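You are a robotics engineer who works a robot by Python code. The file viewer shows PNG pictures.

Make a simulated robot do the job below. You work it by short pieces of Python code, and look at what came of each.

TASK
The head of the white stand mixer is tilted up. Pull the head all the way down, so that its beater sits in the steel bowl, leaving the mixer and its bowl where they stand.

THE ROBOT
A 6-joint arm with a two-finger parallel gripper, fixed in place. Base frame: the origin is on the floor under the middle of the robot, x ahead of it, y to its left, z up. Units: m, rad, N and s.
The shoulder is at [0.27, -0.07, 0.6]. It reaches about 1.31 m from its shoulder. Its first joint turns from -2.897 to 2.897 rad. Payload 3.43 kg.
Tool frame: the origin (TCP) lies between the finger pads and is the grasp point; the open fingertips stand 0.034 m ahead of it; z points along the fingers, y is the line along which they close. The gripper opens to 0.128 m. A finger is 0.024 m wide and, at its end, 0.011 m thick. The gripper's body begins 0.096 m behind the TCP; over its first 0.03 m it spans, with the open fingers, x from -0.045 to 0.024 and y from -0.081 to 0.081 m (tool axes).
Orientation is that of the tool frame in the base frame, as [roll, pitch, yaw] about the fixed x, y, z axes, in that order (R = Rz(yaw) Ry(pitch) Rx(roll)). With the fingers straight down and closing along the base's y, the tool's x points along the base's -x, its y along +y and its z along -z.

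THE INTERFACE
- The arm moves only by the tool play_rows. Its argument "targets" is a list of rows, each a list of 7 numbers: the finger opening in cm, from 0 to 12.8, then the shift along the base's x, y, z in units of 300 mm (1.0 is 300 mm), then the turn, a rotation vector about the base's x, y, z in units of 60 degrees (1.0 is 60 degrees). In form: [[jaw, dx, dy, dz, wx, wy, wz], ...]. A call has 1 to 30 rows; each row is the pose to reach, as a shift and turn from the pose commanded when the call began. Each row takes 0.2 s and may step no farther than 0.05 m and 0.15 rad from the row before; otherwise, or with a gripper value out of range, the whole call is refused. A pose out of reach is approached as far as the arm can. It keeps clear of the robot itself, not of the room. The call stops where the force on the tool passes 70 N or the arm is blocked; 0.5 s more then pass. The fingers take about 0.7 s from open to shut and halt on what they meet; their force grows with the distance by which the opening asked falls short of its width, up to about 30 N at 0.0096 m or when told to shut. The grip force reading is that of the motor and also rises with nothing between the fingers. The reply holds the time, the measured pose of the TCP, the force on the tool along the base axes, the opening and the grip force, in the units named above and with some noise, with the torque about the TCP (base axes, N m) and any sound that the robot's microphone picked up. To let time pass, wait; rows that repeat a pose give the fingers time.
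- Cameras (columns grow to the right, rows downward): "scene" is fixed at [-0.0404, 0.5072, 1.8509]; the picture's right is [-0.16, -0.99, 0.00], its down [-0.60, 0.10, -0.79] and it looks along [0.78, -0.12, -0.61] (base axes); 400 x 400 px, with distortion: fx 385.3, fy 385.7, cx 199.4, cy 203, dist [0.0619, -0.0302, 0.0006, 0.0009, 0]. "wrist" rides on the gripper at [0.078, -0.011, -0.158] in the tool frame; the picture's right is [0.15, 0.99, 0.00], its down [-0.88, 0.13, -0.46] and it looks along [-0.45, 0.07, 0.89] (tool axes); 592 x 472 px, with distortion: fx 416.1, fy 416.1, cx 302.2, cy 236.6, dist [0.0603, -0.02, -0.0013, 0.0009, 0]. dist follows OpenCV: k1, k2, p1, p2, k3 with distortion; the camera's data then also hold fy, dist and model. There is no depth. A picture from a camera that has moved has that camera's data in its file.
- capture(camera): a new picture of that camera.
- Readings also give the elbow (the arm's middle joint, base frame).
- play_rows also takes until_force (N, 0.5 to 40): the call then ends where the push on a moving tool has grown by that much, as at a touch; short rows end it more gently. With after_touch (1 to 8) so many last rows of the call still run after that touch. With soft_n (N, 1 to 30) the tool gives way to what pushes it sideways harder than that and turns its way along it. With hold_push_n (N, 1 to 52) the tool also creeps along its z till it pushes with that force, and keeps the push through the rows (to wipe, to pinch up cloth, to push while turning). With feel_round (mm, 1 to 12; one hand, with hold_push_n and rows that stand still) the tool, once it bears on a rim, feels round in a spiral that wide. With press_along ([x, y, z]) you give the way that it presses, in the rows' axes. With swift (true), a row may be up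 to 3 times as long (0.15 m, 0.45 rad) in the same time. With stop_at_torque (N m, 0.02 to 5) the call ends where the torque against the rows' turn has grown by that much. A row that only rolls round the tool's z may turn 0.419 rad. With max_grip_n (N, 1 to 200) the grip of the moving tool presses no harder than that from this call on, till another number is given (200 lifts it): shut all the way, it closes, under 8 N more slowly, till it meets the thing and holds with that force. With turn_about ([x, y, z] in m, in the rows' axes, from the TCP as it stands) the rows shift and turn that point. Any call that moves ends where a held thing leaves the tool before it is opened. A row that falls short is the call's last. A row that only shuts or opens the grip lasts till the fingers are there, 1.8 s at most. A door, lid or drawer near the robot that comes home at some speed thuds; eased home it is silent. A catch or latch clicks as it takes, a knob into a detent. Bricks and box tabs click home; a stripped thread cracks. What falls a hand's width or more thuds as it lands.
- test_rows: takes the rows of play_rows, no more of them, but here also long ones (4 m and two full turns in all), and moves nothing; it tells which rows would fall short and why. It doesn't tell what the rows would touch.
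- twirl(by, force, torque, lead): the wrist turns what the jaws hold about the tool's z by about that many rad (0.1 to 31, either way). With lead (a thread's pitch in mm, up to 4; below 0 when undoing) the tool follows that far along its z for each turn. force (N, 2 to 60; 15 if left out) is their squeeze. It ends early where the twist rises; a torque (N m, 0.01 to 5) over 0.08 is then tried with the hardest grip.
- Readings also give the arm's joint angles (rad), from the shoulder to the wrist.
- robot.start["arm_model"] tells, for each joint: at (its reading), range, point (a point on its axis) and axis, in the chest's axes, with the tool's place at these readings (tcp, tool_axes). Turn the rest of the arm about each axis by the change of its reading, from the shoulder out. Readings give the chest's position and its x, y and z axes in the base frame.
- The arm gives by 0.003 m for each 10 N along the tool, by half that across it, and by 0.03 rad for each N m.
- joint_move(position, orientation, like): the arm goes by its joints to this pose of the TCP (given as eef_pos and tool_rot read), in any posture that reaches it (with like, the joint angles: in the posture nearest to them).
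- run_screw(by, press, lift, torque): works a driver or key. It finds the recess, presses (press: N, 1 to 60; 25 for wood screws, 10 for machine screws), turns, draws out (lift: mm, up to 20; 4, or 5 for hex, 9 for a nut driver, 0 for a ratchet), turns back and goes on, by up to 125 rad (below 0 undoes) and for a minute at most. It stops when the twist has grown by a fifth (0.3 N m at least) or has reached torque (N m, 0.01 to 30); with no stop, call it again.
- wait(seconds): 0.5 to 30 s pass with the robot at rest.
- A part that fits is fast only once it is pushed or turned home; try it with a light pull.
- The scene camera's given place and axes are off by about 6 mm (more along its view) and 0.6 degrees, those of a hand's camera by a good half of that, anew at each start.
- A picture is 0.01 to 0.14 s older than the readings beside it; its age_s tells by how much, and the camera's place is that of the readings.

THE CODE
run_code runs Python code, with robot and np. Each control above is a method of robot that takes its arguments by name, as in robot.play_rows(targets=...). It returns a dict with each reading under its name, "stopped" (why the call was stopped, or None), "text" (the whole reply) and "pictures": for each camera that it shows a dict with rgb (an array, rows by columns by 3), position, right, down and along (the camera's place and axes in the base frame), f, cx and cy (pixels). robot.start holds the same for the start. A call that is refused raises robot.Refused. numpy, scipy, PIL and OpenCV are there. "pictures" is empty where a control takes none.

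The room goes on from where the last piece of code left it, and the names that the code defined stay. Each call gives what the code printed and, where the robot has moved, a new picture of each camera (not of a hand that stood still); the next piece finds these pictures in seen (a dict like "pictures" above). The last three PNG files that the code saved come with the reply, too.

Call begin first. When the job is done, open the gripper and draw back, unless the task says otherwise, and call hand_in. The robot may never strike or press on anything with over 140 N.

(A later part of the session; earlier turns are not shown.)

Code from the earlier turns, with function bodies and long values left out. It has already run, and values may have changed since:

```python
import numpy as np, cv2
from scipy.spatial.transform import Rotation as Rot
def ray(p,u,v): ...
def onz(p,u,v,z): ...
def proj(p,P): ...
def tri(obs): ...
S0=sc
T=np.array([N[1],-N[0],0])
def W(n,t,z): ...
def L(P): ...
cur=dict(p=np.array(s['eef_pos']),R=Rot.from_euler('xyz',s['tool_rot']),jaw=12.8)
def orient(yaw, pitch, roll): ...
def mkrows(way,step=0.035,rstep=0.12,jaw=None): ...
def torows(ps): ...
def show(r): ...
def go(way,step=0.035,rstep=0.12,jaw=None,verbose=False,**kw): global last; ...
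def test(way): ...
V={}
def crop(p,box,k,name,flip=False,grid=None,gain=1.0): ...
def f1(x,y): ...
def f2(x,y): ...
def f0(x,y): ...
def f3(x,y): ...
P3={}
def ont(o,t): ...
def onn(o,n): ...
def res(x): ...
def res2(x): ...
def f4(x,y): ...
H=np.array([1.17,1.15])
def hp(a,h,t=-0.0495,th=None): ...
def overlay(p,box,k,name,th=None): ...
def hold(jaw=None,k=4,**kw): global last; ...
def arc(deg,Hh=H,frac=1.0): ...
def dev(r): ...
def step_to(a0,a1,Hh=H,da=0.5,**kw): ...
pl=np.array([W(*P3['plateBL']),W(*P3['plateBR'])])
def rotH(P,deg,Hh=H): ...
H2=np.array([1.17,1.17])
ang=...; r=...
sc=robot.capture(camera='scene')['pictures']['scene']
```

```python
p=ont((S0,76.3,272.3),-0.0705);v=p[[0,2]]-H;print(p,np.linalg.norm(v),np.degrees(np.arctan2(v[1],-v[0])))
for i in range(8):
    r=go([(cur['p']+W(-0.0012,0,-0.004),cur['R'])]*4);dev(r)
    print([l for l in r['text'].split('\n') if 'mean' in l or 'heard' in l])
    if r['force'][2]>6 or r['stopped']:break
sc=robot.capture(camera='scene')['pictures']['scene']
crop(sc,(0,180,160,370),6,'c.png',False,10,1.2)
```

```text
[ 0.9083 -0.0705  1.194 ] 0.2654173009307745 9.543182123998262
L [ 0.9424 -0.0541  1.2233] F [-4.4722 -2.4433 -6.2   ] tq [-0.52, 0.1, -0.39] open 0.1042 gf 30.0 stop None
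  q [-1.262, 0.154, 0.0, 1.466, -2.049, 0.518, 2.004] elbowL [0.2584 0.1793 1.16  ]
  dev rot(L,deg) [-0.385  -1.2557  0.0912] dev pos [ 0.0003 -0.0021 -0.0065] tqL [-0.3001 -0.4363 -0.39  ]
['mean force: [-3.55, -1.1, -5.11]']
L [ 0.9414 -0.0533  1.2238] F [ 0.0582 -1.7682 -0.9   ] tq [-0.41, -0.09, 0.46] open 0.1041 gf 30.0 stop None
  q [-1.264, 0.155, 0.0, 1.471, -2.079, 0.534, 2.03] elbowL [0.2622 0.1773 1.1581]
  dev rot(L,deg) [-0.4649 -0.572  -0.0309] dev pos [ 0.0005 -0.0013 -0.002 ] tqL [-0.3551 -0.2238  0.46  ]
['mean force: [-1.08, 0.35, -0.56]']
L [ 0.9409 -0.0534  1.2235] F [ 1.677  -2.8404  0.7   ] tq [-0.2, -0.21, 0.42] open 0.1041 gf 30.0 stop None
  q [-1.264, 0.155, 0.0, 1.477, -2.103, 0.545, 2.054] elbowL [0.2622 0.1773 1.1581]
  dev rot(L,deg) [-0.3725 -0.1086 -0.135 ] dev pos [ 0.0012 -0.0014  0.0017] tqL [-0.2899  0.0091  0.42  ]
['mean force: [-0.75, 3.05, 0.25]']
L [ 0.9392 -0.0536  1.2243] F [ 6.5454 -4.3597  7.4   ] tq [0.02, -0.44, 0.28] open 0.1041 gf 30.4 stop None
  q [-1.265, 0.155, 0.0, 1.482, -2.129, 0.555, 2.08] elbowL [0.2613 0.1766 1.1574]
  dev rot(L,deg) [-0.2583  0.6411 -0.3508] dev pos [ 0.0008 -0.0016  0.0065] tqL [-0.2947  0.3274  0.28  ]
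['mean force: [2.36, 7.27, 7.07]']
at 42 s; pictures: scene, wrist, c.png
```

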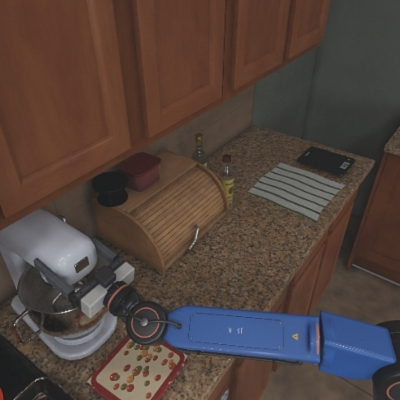

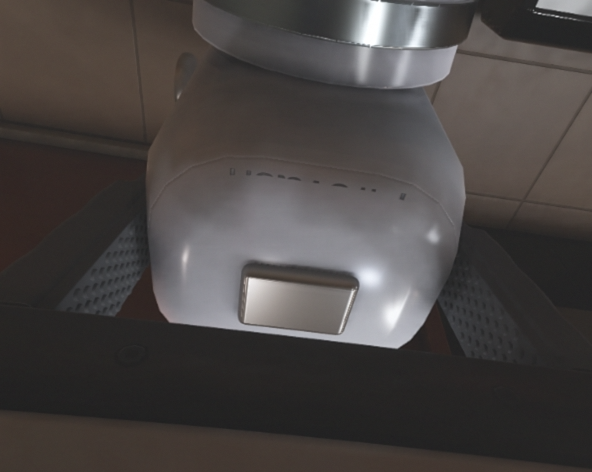

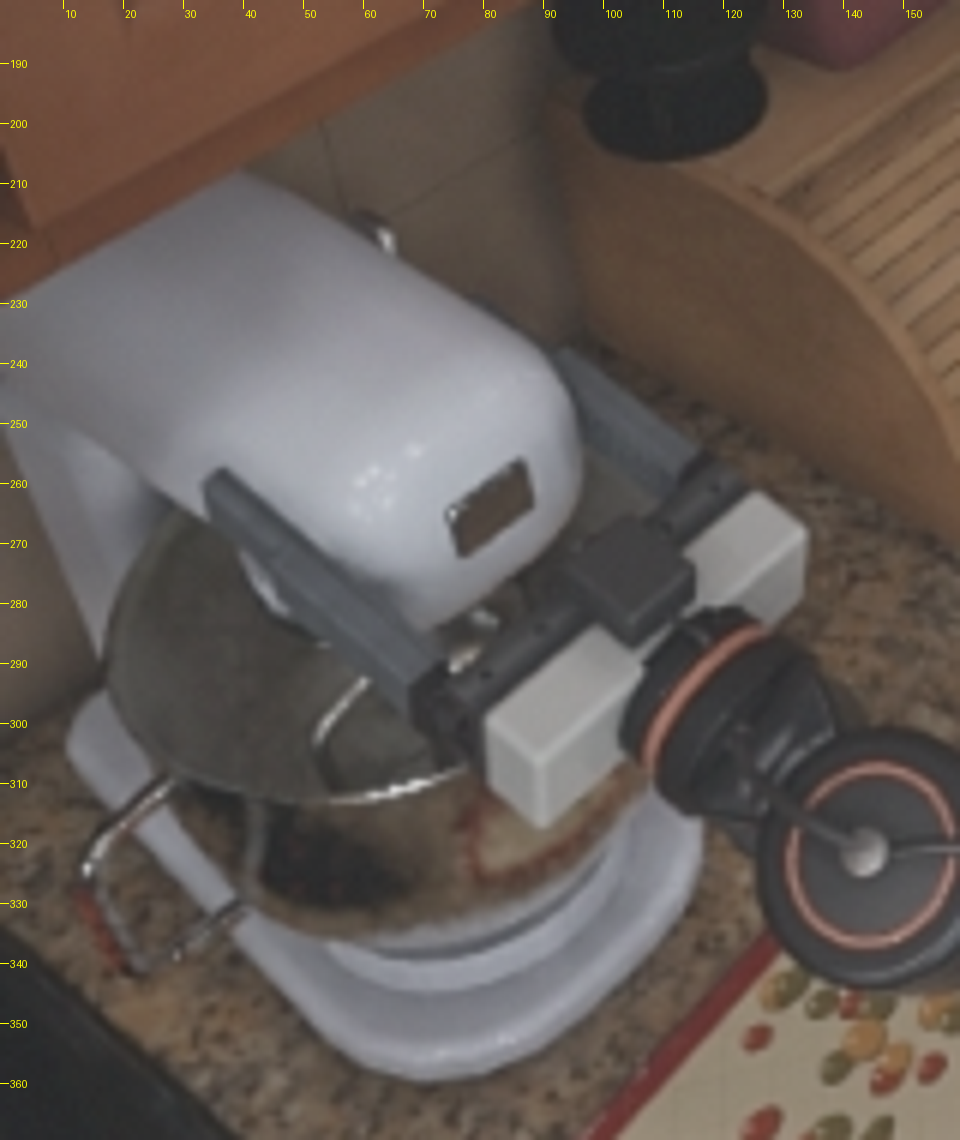

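```python
r=go([(cur['p']+W(-0.0005,0,-0.005),cur['R'])]*4);dev(r);print([l for l in r['text'].split('\n') if 'mean' in l or 'heard' in l])
A=robot.capture(camera='scene')['pictures']['scene']
r=go([(cur['p']+W(0.001,-0.001,0.009),cur['R'])]*4);dev(r)
r=hold(12.8,6);dev(r);print([l for l in r['text'].split('\n') if 'mean' in l or 'heard' in l])
B=robot.capture(camera='scene')['pictures']['scene']
crop(A,(0,180,160,370),5,'a.png',False,10,1.2);crop(B,(0,180,160,370),5,'b.png',False,10,1.2)
```

```text
L [ 0.9396 -0.0545  1.2226] F [ 9.5112 -4.9464 17.3   ] tq [0.37, -0.65, 0.18] open 0.1041 gf 29.8 stop None
  q [-1.264, 0.157, 0.0, 1.491, -2.168, 0.567, 2.119] elbowL [0.2623 0.1788 1.1566]
  dev rot(L,deg) [-0.1595  1.6189 -0.3386] dev pos [ 0.0016 -0.0025  0.0098] tqL [-0.1929  0.7226  0.18  ]
['mean force: [3.21, 10.2, 18.72]']
L [ 0.9403 -0.0547  1.2229] F [2.5545 1.2548 3.    ] tq [-0.04, -0.21, 0.3] open 0.1041 gf 30.5 stop None
  q [-1.267, 0.155, 0.0, 1.478, -2.105, 0.555, 2.058] elbowL [0.2644 0.1764 1.1579]
  dev rot(L,deg) [-0.131   0.1292 -0.5676] dev pos [ 0.0013 -0.0017  0.0011] tqL [-0.1759  0.1215  0.3   ]
L [ 0.9394 -0.0554  1.222 ] F [-0.1444 -0.4233 -0.4   ] tq [0.0, -0.01, 0.01] open 0.1278 gf 0.1 stop None
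  q [-1.267, 0.154, 0.0, 1.48, -2.1, 0.545, 2.063] elbowL [0.2599 0.1776 1.1611]
  dev rot(L,deg) [ 0.265  -0.21   -0.1255] dev pos [ 0.0004 -0.0024  0.0002] tqL [-0.007   0.0071  0.01  ]
['mean force: [0.66, -0.06, 0.79]']
at 46 s; pictures: scene, wrist, a.png, b.png
```

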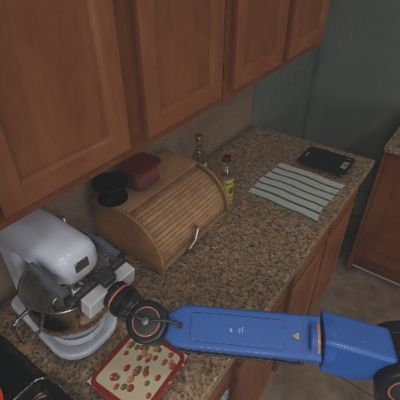

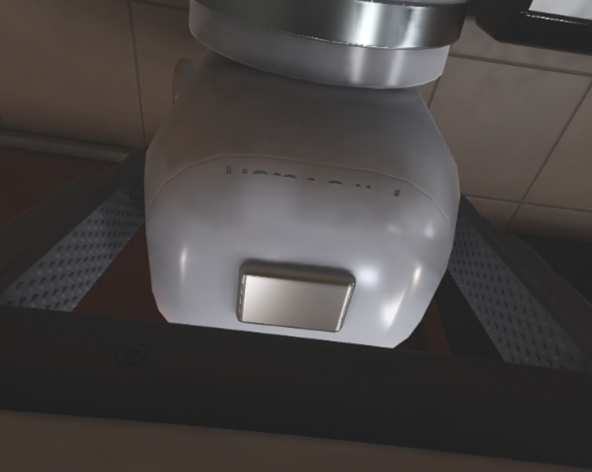

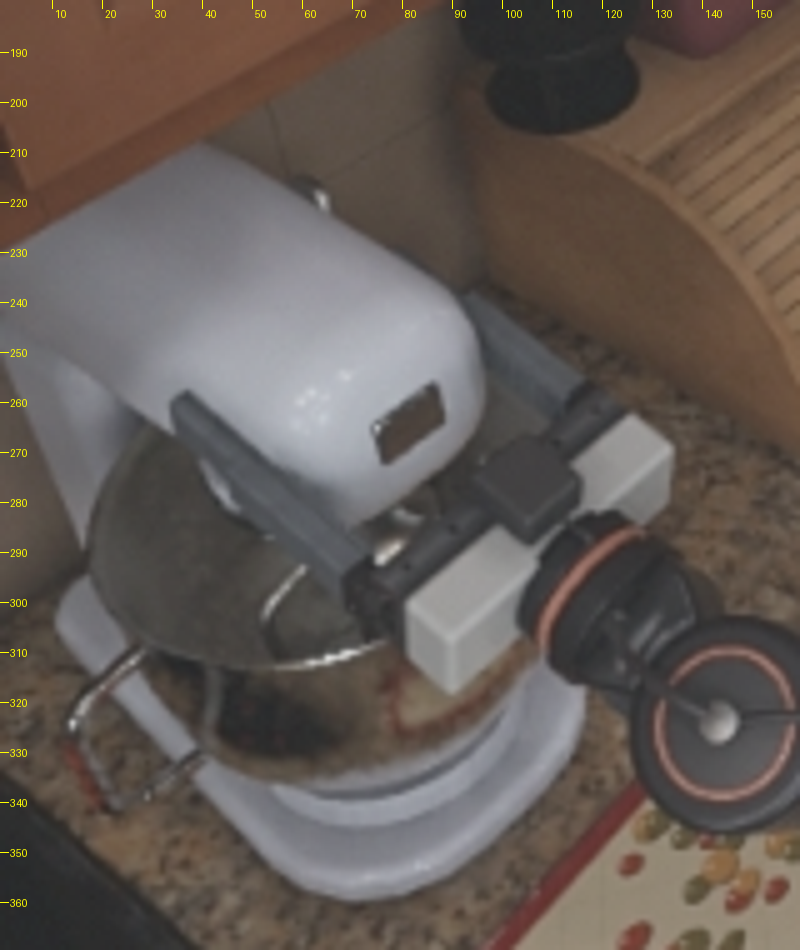

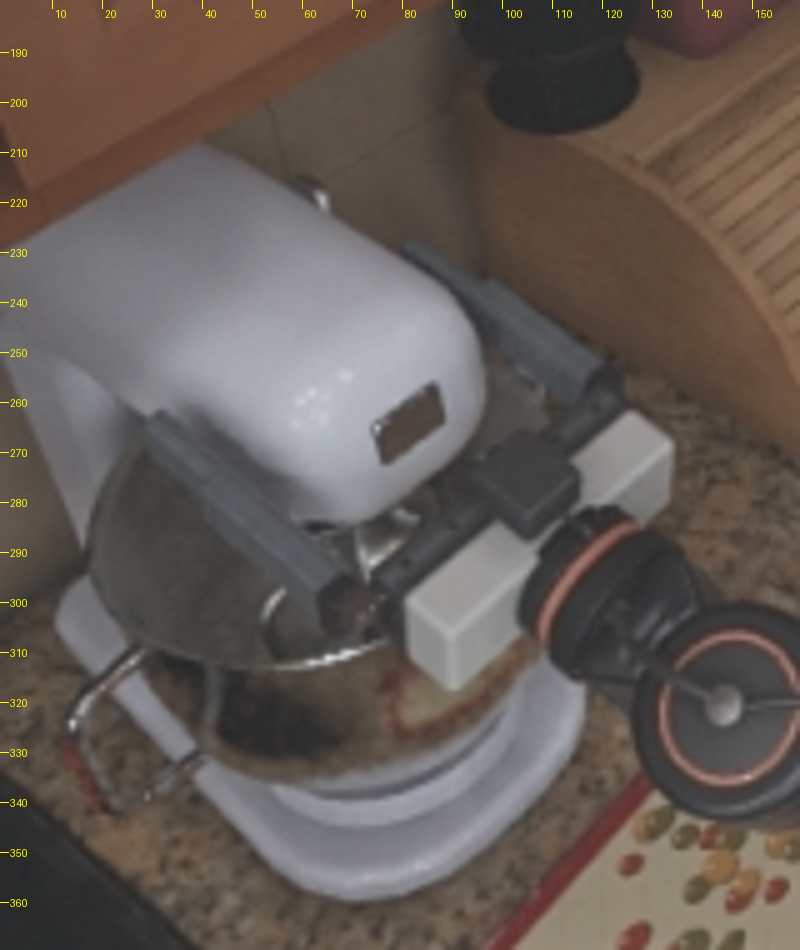

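```python
r=go([(W(0.83,-0.053,1.222),cur['R'])],step=0.015,until_force=8)
if not r['stopped']:
    w=[(W(0.74,-0.03,1.24),orient(0,10,0)),(W(0.70,0.10,1.24),orient(25,25,0)),(W(0.76,0.20,1.20),orient(42,32,0))]
    test(w); r=go(w)
    r=robot.wait(seconds=3);print(r['text'])
    V[8]=robot.capture(camera='wrist')['pictures']['wrist'];C=robot.capture(camera='scene')['pictures']['scene']
    crop(V[8],(130,0,470,360),3,'a.png',True,None,1.4)
    crop(np.hstack([S0['rgb'][170:400,:200],C['rgb'][170:400,:200]]),(0,0,400,230),4,'b.png',False,None,1.2)
```

```text
L [ 0.8312 -0.0527  1.2229] F [-0.0682  0.354  -0.2   ] tq [-0.03, 0.0, 0.0] open 0.1278 gf 0.0 stop None
  q [-1.361, -0.012, 0.0, 1.674, -2.059, 0.641, 2.023] elbowL [0.1752 0.2201 1.1726]
every row is in reach
L [0.7587 0.1982 1.2016] F [0.4273 0.4213 0.1   ] tq [0.0, -0.02, -0.02] open 0.1278 gf 0.1 stop None
  q [-0.562, -0.07, 0.0, 1.395, 0.827, 1.211, -0.998] elbowL [0.1473 0.2383 1.1739]
clock: 57.0
eef_pos: [0.6796, 0.3915, 1.2011]
tool_rot: [3.136, 1.014, -1.64]
force: [-0.2, 0.3, 0.8]
mean force: [0.13, 0.11, -0.06]
ft_torque: [0.04, 0.01, 0.04]
opening: 0.1278
grasp_force: 0.0
joint angles: [-0.562, -0.07, 0.0, 1.396, 0.829, 1.21, -1.0]
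elbow: [0.2737, -0.0681, 1.1728]
chest position: [0.2713, 0.0002, 0.5988]
chest axes: [[1.0, 0.0, -0.0014], [0.0, 1.0, 0.0002], [0.0014, -0.0002, 1.0]]
at 57 s; pictures: scene, wrist, a.png, b.png
```

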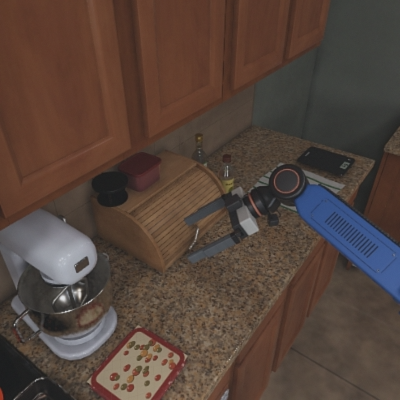

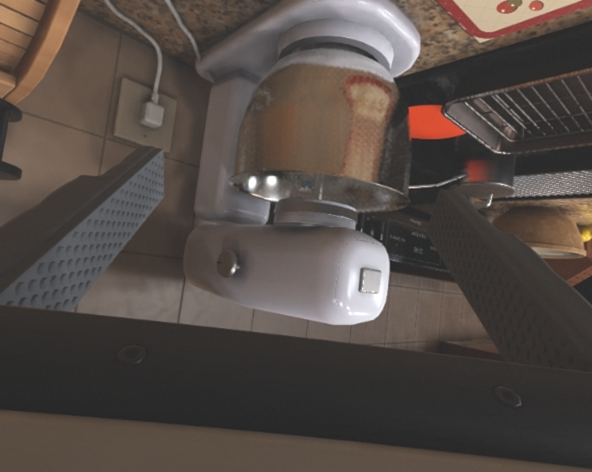

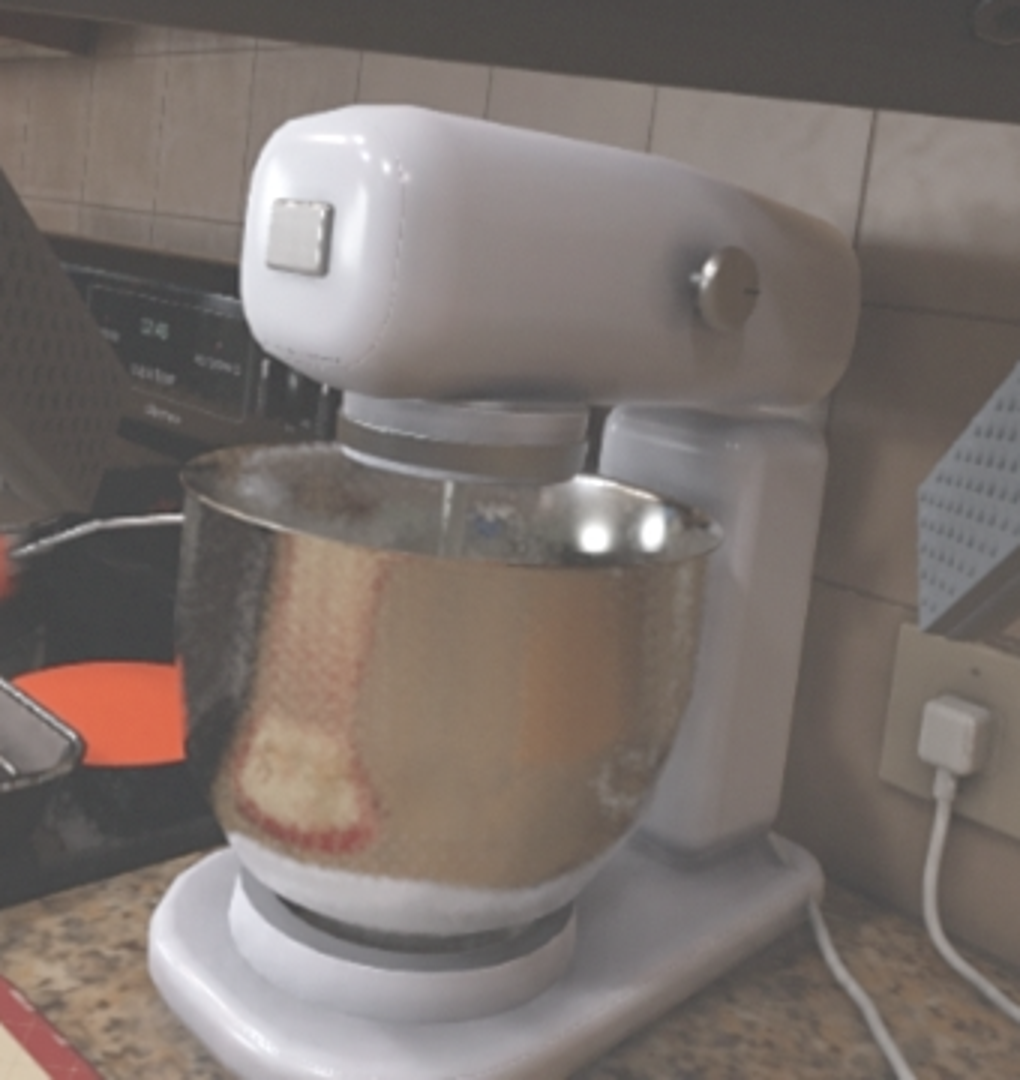

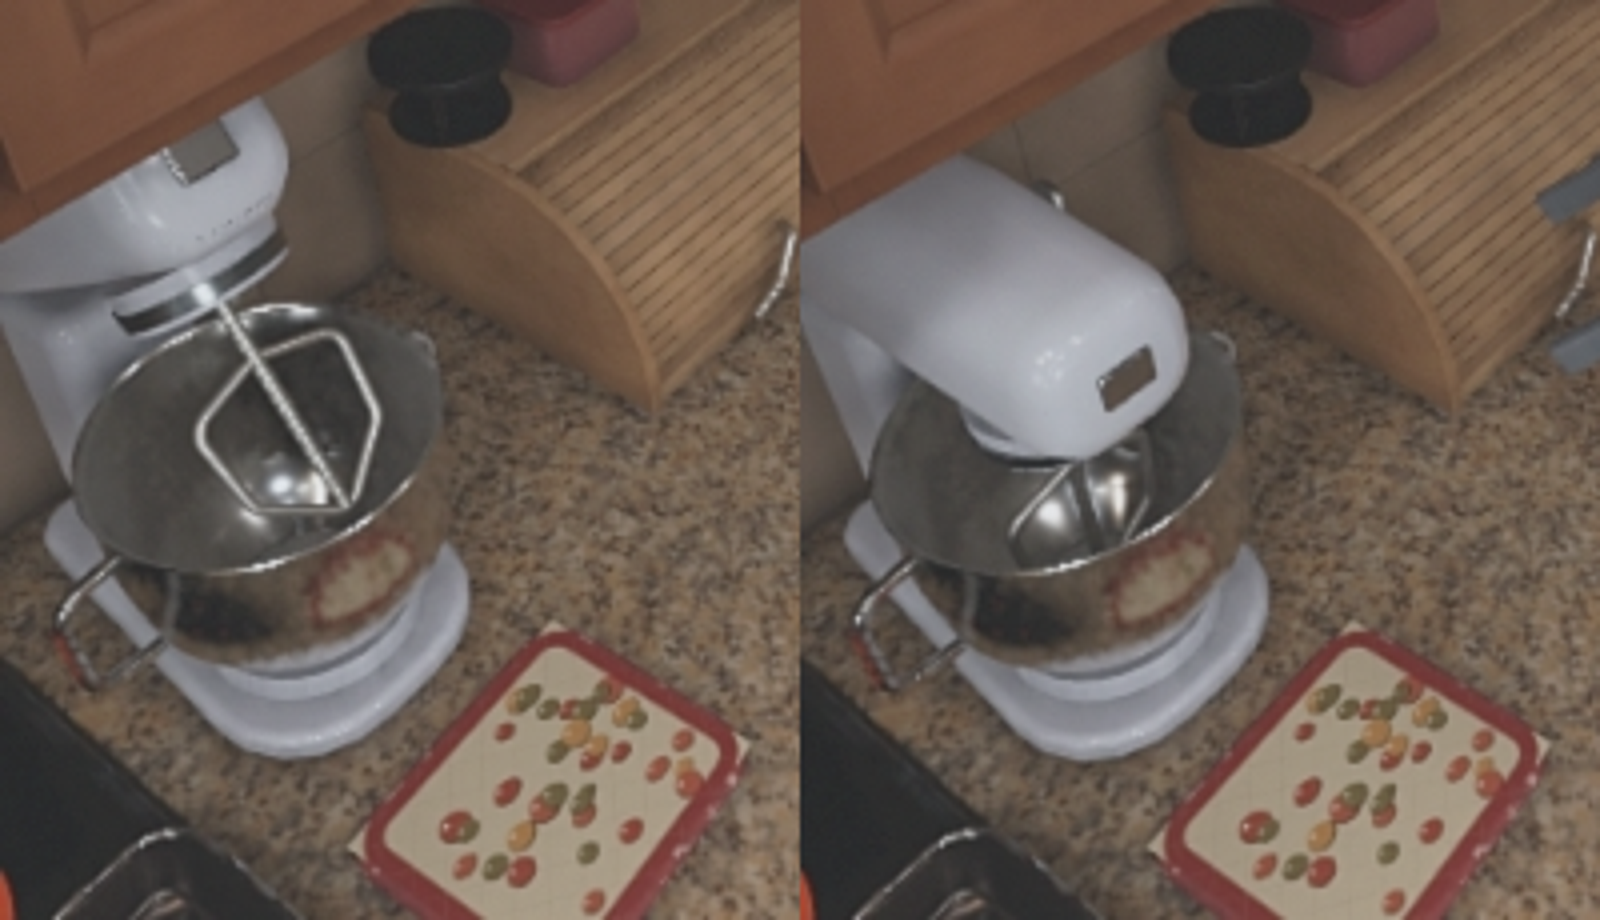

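Request:
hand_in()

```text
Handed in.
```

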